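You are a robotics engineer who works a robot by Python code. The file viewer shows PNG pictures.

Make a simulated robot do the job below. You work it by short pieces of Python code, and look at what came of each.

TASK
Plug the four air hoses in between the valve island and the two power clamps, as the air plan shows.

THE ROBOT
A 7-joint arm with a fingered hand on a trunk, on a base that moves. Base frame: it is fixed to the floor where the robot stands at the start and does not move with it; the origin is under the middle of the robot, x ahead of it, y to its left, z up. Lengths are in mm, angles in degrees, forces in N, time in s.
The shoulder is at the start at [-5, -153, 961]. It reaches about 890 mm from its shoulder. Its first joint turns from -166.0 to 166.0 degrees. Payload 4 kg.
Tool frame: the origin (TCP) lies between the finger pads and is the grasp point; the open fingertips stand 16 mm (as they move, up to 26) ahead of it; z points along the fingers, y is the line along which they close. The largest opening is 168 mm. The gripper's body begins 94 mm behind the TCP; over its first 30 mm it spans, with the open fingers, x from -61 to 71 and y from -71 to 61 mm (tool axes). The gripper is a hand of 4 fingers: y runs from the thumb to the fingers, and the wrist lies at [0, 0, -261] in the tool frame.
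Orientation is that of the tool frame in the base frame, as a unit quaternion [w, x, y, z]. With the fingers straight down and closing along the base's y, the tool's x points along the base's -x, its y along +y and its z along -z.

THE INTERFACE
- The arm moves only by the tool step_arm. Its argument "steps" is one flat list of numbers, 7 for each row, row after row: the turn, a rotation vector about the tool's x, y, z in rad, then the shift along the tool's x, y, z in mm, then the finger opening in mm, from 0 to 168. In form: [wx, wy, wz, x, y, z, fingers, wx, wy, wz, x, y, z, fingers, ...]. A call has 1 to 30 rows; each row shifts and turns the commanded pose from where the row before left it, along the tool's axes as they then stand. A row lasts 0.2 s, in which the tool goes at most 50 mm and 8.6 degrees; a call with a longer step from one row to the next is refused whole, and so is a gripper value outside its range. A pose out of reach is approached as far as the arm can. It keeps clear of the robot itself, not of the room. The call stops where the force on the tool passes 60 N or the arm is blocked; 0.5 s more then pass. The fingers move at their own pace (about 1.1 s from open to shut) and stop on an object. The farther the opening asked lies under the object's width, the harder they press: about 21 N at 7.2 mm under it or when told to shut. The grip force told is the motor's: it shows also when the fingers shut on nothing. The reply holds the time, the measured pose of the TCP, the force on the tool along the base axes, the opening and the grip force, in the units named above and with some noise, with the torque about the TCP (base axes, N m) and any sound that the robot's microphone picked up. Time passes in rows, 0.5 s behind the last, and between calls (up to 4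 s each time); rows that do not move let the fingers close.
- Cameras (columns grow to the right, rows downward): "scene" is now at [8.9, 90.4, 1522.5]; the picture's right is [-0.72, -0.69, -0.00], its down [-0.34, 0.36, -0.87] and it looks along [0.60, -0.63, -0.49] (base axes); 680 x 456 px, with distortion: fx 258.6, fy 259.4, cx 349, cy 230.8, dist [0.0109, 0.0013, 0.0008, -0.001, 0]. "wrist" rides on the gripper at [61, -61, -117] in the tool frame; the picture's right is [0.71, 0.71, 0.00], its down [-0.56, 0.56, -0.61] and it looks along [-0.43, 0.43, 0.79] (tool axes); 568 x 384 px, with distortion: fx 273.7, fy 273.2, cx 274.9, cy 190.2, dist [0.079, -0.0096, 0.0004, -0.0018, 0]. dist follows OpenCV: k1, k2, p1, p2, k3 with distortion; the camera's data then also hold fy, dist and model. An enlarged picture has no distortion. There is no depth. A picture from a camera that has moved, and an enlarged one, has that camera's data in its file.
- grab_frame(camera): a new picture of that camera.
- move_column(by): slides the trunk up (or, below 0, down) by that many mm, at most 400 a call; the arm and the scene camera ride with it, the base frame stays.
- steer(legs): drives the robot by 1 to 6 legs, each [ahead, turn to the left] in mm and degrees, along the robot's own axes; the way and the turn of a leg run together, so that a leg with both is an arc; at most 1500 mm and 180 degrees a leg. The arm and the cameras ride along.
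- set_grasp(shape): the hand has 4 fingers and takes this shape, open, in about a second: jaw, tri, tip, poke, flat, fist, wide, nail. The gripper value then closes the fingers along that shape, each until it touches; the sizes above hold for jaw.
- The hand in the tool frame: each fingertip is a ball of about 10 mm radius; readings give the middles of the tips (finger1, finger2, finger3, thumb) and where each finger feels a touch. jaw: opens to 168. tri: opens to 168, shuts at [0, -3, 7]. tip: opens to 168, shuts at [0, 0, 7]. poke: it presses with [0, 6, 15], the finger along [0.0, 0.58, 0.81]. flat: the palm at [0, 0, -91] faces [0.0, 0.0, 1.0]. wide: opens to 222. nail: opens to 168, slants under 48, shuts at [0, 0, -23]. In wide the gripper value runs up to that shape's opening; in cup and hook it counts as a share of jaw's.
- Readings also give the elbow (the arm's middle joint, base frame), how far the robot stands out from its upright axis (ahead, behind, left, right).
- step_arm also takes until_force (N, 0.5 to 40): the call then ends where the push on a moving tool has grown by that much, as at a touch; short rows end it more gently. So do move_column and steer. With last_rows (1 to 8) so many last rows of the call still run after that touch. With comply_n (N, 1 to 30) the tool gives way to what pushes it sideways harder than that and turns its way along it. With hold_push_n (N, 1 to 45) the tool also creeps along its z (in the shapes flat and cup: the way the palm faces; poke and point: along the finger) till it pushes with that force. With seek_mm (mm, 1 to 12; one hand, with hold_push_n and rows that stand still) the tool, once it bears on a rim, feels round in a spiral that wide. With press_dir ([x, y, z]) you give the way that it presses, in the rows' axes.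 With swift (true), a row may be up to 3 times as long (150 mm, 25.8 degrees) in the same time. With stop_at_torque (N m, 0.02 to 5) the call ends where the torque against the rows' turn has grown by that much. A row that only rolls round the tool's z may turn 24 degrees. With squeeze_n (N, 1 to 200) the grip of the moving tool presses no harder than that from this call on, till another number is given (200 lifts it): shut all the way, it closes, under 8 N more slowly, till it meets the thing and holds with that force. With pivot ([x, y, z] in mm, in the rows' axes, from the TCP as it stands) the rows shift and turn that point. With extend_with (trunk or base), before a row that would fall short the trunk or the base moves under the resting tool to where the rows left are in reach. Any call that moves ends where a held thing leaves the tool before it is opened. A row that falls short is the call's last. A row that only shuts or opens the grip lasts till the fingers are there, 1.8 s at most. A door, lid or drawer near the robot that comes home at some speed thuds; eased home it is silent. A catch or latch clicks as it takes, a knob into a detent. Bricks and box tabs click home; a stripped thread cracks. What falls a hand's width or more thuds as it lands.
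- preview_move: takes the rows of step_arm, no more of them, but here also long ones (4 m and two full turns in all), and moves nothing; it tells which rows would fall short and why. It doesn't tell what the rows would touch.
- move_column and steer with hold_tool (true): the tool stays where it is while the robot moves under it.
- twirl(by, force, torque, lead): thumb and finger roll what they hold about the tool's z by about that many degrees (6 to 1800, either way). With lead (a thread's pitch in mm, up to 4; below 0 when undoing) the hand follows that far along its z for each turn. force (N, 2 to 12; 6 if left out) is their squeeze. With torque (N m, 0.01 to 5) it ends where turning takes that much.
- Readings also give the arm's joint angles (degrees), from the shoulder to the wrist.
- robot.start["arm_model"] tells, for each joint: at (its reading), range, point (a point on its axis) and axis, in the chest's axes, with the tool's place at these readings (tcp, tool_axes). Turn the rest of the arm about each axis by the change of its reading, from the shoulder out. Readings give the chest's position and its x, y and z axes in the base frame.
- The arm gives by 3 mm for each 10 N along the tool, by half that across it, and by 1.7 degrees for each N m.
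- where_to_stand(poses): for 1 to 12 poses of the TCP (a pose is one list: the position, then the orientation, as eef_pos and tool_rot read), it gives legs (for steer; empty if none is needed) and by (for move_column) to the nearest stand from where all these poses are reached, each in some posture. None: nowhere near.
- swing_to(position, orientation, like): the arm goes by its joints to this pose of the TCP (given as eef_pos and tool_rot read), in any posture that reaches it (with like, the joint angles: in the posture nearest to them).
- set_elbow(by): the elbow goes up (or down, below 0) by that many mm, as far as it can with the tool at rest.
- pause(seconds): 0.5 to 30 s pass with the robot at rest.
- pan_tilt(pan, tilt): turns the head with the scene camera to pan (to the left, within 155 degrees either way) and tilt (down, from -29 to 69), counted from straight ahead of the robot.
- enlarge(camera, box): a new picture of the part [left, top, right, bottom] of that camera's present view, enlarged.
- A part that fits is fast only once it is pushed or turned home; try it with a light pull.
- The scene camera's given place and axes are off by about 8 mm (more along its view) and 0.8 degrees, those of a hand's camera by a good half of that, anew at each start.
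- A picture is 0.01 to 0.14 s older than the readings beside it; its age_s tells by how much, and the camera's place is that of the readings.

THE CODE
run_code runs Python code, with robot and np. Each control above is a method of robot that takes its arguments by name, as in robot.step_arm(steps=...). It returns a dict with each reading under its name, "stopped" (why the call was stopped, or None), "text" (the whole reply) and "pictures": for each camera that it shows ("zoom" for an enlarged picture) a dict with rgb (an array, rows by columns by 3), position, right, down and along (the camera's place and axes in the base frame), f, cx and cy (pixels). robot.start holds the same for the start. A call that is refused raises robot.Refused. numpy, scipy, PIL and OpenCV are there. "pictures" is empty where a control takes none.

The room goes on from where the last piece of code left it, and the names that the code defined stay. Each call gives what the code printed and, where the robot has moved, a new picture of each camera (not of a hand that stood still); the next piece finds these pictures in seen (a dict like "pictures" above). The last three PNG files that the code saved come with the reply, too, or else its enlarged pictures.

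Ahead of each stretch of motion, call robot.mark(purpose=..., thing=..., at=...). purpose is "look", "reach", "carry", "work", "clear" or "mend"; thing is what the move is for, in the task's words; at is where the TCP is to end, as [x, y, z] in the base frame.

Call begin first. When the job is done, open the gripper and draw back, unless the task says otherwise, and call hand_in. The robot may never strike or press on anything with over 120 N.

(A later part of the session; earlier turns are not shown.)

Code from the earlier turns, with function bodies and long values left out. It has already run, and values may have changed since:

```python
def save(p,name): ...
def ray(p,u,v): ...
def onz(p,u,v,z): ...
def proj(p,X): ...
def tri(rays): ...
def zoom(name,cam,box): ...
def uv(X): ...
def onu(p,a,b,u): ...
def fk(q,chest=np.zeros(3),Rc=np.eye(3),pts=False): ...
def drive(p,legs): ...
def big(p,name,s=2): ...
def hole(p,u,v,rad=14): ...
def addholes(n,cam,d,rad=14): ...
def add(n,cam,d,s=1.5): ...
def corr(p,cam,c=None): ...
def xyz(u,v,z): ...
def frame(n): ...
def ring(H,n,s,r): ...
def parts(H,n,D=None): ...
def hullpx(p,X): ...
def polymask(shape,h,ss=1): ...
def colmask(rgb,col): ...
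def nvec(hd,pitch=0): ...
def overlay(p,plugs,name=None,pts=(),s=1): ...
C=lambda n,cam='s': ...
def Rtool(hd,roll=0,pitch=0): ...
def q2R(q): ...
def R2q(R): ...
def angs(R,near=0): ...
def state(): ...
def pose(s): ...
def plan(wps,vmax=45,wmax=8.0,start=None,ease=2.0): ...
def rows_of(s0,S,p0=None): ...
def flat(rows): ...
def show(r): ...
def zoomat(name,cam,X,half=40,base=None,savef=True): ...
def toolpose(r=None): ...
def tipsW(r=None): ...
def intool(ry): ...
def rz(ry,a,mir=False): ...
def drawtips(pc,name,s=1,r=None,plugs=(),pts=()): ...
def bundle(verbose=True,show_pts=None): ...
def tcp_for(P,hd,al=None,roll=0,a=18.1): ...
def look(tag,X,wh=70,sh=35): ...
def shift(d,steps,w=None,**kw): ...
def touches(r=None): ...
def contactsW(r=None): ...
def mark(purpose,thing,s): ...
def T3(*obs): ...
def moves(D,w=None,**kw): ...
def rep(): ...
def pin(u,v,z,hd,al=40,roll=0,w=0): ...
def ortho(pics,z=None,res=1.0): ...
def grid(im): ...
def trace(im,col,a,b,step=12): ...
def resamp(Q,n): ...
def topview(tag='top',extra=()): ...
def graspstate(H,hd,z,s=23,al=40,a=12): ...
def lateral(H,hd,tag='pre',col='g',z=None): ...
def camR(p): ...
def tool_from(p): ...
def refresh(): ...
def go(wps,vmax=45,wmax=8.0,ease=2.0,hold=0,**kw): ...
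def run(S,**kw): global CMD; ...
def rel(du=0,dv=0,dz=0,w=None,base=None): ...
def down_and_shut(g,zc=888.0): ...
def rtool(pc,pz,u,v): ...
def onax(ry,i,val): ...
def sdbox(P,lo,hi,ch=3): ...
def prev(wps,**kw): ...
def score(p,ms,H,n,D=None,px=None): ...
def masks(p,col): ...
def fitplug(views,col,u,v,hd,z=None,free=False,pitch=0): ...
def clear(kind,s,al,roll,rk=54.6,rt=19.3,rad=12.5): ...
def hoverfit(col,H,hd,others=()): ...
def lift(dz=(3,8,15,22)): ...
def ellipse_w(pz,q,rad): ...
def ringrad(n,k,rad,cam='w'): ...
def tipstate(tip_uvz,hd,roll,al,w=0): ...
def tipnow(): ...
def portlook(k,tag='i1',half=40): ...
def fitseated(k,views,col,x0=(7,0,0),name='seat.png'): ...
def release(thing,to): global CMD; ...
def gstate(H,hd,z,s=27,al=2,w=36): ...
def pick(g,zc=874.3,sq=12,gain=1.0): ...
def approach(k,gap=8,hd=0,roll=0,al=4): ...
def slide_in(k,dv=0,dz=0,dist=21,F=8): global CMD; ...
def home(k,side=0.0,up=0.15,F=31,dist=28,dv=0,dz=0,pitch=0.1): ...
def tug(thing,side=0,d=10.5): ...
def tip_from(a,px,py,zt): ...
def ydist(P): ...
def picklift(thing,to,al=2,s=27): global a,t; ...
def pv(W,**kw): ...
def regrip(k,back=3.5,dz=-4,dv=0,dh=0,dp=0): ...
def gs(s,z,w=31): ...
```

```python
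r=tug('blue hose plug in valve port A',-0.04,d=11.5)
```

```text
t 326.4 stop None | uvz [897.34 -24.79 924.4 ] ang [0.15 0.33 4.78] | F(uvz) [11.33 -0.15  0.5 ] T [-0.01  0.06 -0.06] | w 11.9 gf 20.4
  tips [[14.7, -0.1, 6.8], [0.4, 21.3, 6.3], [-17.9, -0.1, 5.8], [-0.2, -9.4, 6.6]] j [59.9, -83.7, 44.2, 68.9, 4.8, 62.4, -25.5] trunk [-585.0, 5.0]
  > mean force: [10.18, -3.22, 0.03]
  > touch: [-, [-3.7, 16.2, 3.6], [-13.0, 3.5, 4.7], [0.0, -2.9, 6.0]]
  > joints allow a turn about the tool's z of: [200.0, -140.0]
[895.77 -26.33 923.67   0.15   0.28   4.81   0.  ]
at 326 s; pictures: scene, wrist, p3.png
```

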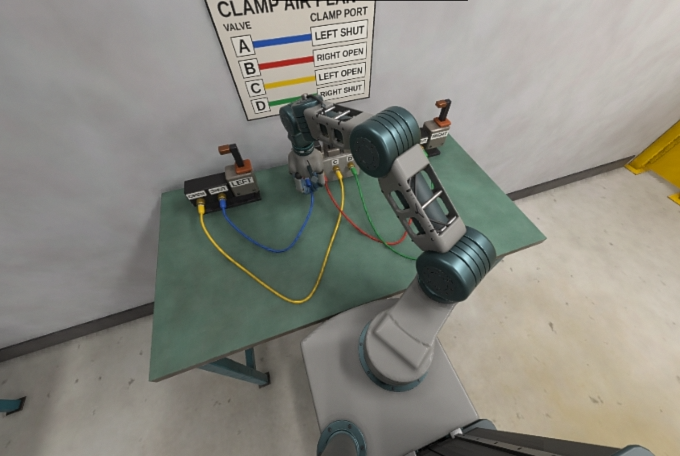

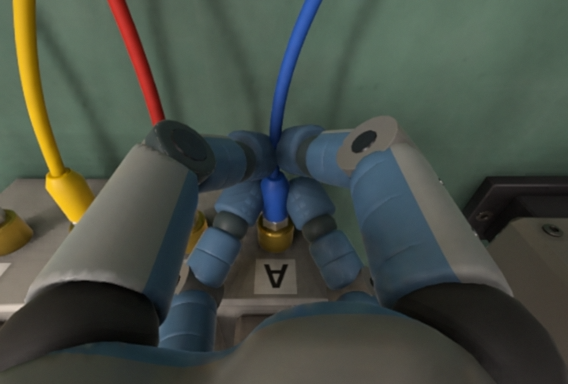

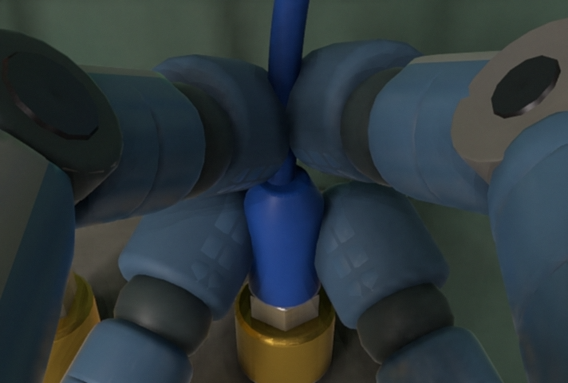

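```python
end=[610,-400,1020,-25,0,0,110]
release('blue hose plug in valve port A',end)
refresh();CMD=state().copy()
W=[[889,-26,958,0,0,4,38],[850,-50,990,-3,0,3,55],[730,-220,1015,-14,0,1,90],end]
if pv(W):
    r=go(W,vmax=45)
    zoomat('f1','scene',[xyz(925,260,925)],42);zoomat('f2','scene',[xyz(925,-108,925)],42);zoomat('f3','scene',[xyz(925,-460,925)],42)
```

```text
t 328.7 stop None | uvz [889.59 -25.23 929.  ] ang [0.61 0.09 4.25] | F(uvz) [-1.11 -0.51  0.2 ] T [-0.03  0.02  0.02] | w 39.3 gf 0.0
  tips [[29.0, 0.5, 5.7], [-0.3, 29.5, 6.9], [-28.7, -0.4, 7.2], [0.1, -27.4, 6.5]] j [59.9, -83.6, 43.3, 69.4, 4.0, 63.2, -25.3] trunk [-585.0, 5.0]
  > joints allow a turn about the tool's z of: [200.0, -140.0]
13 every row is in reach

t 331.8 stop None | uvz [ 605.71 -395.77 1018.6 ] ang [-25.28  -0.22   0.35] | F(uvz) [-1.   -0.89 -0.3 ] T [0.02 0.01 0.  ] | w 109.1 gf 0.1
  tips [[64.2, 0.2, 7.4], [-0.4, 63.7, 7.1], [-63.8, 0.1, 7.1], [0.0, -64.2, 6.5]] j [111.5, -83.7, 10.8, 100.8, -0.6, 67.9, -46.8] trunk [-585.0, 5.0]
  > joints allow a turn about the tool's z of: [220.0, -120.0]
at 332 s; pictures: scene, wrist, f1.png, f2.png, f3.png
```

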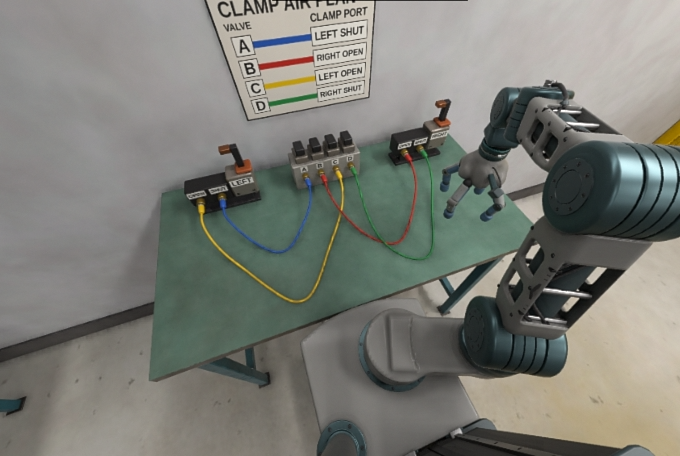

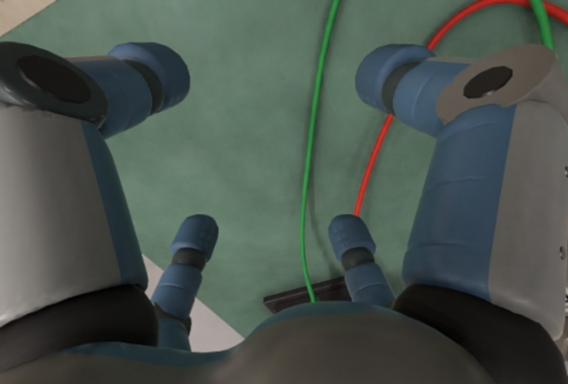

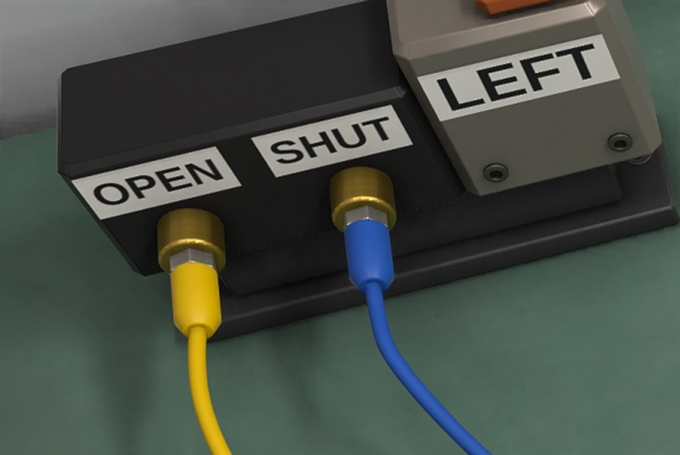

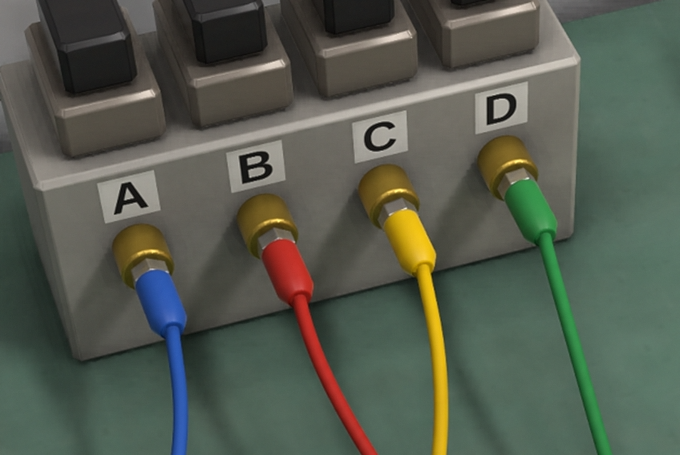

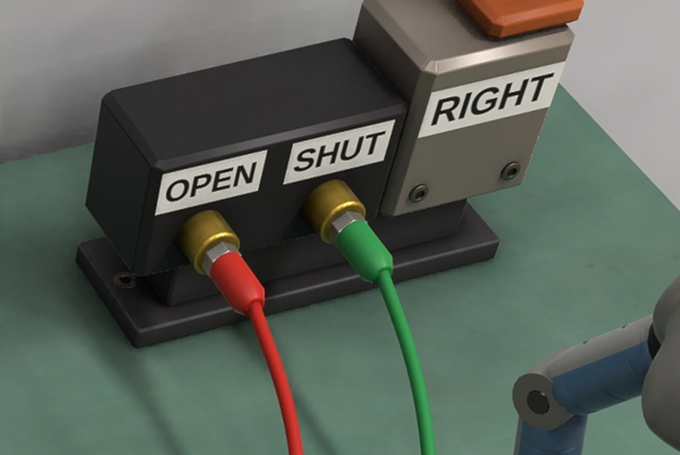

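Request:
hand_in()

```text
Handed in.
```

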